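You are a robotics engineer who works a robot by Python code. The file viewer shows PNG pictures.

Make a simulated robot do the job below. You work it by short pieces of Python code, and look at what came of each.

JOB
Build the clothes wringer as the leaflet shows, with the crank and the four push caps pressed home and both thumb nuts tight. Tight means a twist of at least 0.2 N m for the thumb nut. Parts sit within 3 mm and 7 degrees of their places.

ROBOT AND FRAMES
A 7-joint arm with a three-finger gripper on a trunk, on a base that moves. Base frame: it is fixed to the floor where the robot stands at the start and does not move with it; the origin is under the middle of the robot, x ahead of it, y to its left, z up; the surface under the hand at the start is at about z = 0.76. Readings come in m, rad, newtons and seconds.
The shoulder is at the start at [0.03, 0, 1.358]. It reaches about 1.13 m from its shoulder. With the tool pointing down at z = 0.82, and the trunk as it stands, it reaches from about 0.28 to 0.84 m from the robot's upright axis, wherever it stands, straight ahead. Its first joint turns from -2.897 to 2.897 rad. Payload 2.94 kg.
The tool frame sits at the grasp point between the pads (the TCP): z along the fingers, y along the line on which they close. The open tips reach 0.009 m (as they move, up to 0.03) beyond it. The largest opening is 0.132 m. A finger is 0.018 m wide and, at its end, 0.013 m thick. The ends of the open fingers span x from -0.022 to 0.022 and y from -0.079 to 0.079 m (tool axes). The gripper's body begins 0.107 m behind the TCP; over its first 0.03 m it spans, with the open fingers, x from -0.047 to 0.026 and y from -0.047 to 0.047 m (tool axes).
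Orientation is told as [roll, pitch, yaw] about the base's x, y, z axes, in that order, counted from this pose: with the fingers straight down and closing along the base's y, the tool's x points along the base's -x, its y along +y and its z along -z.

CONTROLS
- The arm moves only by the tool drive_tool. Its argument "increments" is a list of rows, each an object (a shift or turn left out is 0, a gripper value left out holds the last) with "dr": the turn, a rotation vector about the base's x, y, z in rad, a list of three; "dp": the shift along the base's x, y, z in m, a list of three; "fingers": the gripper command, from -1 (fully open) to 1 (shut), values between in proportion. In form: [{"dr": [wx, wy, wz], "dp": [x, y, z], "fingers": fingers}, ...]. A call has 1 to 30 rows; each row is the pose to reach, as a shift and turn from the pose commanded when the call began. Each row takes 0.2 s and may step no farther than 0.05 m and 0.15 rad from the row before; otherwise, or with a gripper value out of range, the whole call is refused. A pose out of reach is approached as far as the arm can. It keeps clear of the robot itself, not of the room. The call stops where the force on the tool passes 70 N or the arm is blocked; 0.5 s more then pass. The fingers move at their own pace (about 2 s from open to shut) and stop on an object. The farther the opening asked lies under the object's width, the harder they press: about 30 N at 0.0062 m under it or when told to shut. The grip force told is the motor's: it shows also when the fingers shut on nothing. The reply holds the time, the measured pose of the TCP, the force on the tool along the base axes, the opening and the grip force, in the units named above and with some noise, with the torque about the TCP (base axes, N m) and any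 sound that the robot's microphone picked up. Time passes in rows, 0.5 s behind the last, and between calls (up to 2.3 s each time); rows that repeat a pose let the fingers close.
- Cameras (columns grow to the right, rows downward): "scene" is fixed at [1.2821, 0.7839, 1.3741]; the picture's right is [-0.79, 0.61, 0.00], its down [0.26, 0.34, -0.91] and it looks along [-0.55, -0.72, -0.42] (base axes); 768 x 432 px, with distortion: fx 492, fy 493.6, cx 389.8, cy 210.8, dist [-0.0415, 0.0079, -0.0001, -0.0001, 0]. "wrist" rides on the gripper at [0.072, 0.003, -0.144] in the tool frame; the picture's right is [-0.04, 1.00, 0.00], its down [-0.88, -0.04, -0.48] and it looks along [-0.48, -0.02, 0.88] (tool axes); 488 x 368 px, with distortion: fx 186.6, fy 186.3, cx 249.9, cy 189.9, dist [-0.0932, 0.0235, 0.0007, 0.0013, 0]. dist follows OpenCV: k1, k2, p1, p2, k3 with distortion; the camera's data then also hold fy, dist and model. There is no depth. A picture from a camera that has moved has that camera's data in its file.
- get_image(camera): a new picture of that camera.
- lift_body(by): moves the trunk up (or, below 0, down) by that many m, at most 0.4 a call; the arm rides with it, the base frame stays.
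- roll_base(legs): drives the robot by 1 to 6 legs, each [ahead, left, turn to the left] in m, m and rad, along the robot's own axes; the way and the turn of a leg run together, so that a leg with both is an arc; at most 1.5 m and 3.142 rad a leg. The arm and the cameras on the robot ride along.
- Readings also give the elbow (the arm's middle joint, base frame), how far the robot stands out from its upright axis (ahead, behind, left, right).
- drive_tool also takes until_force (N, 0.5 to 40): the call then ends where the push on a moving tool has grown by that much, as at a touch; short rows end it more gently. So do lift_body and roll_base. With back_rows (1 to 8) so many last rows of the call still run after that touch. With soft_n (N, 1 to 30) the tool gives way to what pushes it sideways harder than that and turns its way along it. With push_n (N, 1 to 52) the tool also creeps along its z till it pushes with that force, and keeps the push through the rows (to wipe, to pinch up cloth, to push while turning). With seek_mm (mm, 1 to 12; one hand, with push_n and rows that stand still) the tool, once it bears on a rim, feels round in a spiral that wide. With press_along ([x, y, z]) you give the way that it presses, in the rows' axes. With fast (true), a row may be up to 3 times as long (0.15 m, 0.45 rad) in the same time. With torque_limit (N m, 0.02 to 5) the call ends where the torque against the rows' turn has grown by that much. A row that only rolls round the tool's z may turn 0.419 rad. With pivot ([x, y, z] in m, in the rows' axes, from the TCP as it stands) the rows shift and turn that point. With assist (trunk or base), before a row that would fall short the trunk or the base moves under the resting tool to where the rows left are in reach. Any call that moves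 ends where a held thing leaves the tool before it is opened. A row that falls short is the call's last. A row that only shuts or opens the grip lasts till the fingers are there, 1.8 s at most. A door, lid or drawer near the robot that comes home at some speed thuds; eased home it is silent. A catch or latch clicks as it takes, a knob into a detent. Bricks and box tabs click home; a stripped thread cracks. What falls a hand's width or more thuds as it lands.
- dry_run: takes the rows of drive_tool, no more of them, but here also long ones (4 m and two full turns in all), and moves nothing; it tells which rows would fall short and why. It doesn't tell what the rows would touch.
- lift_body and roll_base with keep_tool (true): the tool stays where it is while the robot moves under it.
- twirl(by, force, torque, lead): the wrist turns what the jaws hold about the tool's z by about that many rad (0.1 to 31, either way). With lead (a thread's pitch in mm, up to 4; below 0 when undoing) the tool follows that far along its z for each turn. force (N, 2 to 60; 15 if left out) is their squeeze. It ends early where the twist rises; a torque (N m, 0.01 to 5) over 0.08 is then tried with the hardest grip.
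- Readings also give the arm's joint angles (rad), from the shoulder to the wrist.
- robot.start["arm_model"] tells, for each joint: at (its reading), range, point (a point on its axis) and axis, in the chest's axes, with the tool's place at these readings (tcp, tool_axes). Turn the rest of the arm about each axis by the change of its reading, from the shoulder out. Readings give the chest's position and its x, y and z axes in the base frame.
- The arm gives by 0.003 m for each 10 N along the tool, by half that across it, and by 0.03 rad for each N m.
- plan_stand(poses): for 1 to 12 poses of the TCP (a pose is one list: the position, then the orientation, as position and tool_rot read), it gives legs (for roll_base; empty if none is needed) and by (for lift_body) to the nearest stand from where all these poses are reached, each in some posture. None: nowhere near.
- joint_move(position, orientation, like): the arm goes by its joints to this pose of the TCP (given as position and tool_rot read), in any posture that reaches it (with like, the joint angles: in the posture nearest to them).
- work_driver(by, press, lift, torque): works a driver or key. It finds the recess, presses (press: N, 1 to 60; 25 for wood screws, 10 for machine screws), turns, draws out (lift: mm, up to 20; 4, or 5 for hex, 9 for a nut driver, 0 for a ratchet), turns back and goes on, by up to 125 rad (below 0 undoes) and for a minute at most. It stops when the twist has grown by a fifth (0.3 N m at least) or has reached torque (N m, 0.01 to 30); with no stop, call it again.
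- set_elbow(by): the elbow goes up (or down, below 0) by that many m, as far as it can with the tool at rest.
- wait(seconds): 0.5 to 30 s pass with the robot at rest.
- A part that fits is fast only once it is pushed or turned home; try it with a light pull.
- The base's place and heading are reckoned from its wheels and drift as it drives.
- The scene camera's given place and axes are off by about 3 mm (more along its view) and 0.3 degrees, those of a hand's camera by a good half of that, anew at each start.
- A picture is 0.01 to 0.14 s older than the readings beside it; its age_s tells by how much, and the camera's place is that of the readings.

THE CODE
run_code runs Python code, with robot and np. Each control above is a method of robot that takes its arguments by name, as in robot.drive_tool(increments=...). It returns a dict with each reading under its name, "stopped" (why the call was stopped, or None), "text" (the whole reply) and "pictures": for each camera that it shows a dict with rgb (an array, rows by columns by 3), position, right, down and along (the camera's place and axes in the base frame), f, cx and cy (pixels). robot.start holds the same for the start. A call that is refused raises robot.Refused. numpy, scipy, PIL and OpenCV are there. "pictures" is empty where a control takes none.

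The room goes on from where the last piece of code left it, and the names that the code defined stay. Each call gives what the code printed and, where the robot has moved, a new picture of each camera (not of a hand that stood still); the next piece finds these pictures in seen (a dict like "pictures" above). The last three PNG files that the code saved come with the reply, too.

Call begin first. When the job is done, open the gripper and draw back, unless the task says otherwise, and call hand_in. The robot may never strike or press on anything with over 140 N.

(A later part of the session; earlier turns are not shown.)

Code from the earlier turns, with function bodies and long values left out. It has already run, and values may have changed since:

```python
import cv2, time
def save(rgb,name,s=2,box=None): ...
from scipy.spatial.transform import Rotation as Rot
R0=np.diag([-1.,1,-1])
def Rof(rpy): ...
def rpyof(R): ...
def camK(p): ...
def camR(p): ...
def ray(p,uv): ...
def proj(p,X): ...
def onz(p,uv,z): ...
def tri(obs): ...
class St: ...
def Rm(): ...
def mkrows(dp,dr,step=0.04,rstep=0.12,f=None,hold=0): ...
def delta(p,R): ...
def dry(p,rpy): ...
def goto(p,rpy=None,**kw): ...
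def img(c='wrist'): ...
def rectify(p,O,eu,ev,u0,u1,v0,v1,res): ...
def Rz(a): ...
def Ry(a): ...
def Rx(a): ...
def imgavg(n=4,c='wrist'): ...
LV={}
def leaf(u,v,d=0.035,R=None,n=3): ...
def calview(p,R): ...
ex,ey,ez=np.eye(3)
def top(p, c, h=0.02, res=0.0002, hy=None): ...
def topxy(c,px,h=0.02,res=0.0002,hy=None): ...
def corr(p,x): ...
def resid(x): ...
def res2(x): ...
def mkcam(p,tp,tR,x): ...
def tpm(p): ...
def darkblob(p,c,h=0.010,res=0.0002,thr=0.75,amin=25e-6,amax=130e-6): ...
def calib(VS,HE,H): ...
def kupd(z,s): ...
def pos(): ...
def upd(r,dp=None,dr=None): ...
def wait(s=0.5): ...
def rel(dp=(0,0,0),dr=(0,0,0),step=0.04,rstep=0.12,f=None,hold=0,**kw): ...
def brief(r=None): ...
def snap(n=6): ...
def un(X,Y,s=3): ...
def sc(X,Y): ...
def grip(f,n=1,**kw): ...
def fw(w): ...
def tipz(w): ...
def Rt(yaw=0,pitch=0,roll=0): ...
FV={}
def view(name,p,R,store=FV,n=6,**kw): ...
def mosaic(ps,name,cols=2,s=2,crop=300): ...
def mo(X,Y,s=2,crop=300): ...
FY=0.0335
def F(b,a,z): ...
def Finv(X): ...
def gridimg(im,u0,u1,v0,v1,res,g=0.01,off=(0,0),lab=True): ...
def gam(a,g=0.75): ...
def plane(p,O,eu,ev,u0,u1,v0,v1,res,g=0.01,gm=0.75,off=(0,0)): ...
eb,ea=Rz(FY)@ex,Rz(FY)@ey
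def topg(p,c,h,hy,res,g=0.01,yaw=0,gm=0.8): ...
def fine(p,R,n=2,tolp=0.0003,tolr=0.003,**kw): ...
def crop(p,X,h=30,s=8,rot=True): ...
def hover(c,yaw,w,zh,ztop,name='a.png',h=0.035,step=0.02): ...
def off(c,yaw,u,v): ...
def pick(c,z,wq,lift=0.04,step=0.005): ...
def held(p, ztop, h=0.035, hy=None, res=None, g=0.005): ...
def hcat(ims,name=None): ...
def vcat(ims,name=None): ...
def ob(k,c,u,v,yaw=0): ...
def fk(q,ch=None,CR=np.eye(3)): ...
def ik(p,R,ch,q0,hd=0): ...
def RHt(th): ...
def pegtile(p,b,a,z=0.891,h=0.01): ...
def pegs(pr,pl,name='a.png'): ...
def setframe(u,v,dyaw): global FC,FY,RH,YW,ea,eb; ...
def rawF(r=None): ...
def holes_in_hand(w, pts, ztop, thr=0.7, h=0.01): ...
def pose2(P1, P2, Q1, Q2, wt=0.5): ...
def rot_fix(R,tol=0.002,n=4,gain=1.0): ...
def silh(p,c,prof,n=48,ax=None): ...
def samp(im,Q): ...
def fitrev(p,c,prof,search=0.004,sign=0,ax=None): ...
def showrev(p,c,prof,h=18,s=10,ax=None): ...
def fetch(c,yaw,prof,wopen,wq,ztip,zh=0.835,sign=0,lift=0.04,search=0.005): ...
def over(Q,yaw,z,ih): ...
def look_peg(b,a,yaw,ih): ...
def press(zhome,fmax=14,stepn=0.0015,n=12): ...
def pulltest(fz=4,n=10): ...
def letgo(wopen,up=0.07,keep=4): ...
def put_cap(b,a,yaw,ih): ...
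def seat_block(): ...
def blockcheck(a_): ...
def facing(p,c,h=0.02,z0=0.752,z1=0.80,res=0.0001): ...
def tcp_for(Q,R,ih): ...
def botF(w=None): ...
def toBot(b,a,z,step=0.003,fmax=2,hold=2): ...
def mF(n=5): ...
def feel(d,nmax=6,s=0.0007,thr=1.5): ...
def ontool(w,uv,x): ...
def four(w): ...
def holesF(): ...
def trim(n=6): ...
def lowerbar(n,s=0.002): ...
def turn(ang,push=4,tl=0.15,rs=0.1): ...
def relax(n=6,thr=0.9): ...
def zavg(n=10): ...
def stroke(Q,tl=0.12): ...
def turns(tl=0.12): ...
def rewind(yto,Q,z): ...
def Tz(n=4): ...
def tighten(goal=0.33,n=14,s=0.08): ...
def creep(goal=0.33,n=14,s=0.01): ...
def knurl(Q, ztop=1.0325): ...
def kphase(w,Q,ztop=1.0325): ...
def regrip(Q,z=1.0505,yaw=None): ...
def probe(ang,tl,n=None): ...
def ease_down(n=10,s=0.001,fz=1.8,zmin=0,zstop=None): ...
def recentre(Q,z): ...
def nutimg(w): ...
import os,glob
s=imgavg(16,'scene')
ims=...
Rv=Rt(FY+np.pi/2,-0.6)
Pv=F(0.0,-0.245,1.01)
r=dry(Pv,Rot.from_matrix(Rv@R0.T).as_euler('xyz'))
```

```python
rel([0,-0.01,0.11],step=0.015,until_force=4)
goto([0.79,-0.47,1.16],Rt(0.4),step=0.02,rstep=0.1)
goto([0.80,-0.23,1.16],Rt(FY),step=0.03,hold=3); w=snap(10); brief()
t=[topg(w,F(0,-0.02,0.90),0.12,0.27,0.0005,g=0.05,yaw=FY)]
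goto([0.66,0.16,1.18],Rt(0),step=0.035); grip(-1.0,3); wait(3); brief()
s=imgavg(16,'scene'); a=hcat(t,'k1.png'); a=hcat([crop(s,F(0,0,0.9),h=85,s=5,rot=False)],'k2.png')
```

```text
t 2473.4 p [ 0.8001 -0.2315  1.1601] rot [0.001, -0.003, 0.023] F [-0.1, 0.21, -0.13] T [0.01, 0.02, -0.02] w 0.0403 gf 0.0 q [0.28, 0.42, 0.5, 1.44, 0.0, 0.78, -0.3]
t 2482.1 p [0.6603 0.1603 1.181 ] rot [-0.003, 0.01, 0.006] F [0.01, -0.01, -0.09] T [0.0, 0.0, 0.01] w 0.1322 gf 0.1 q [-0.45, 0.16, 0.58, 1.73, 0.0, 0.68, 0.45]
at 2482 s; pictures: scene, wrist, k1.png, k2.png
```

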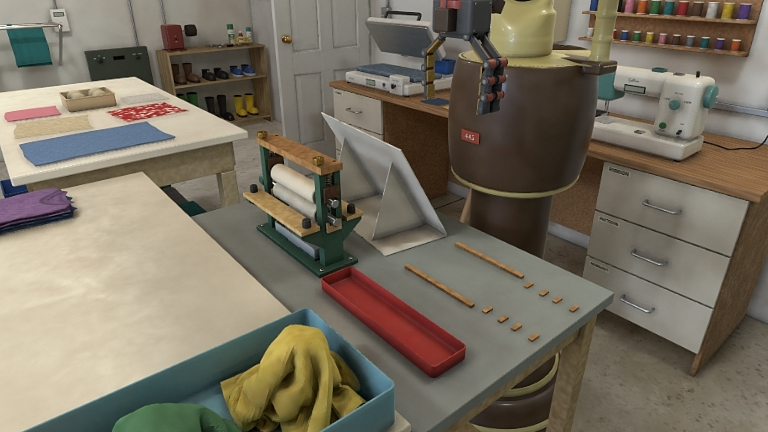

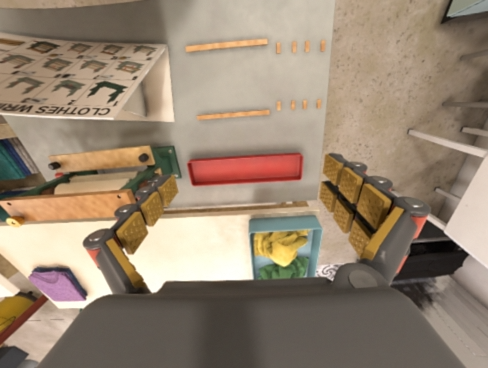

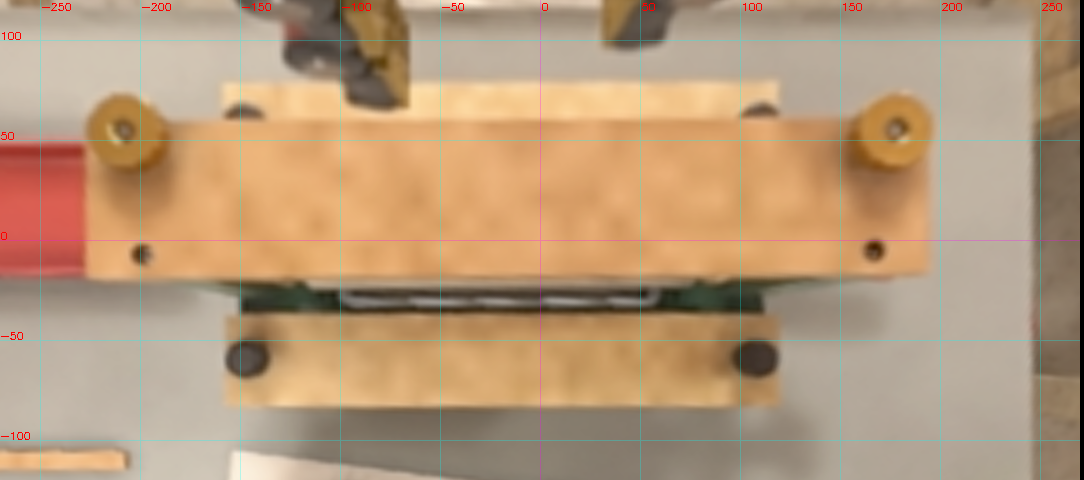

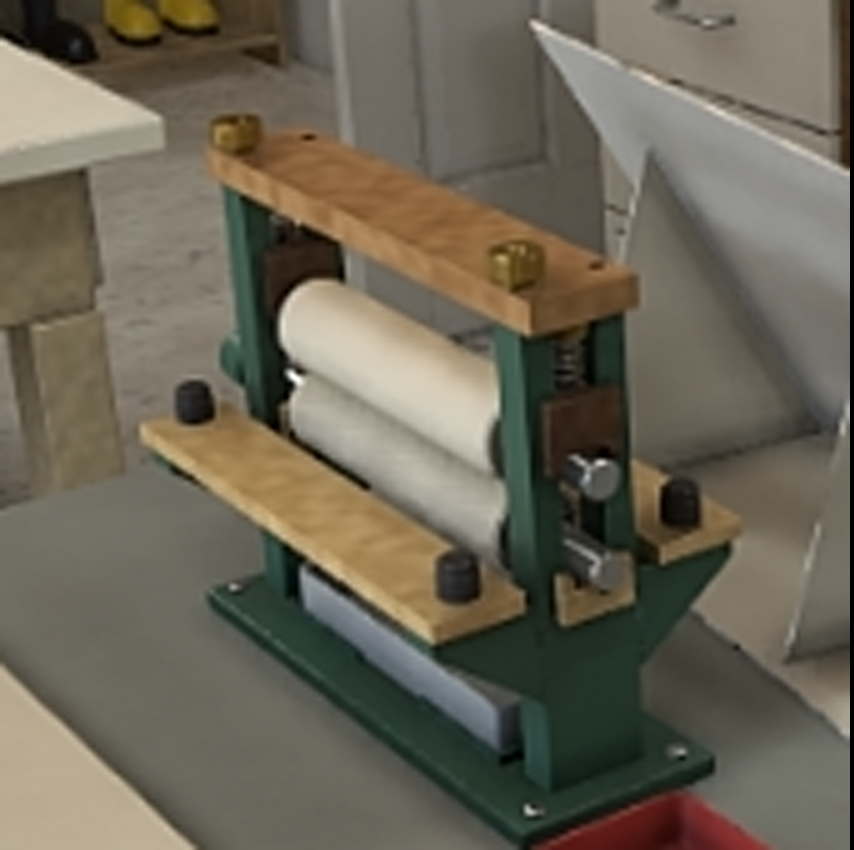

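Request:
hand_in()

```text
Handed in.
```

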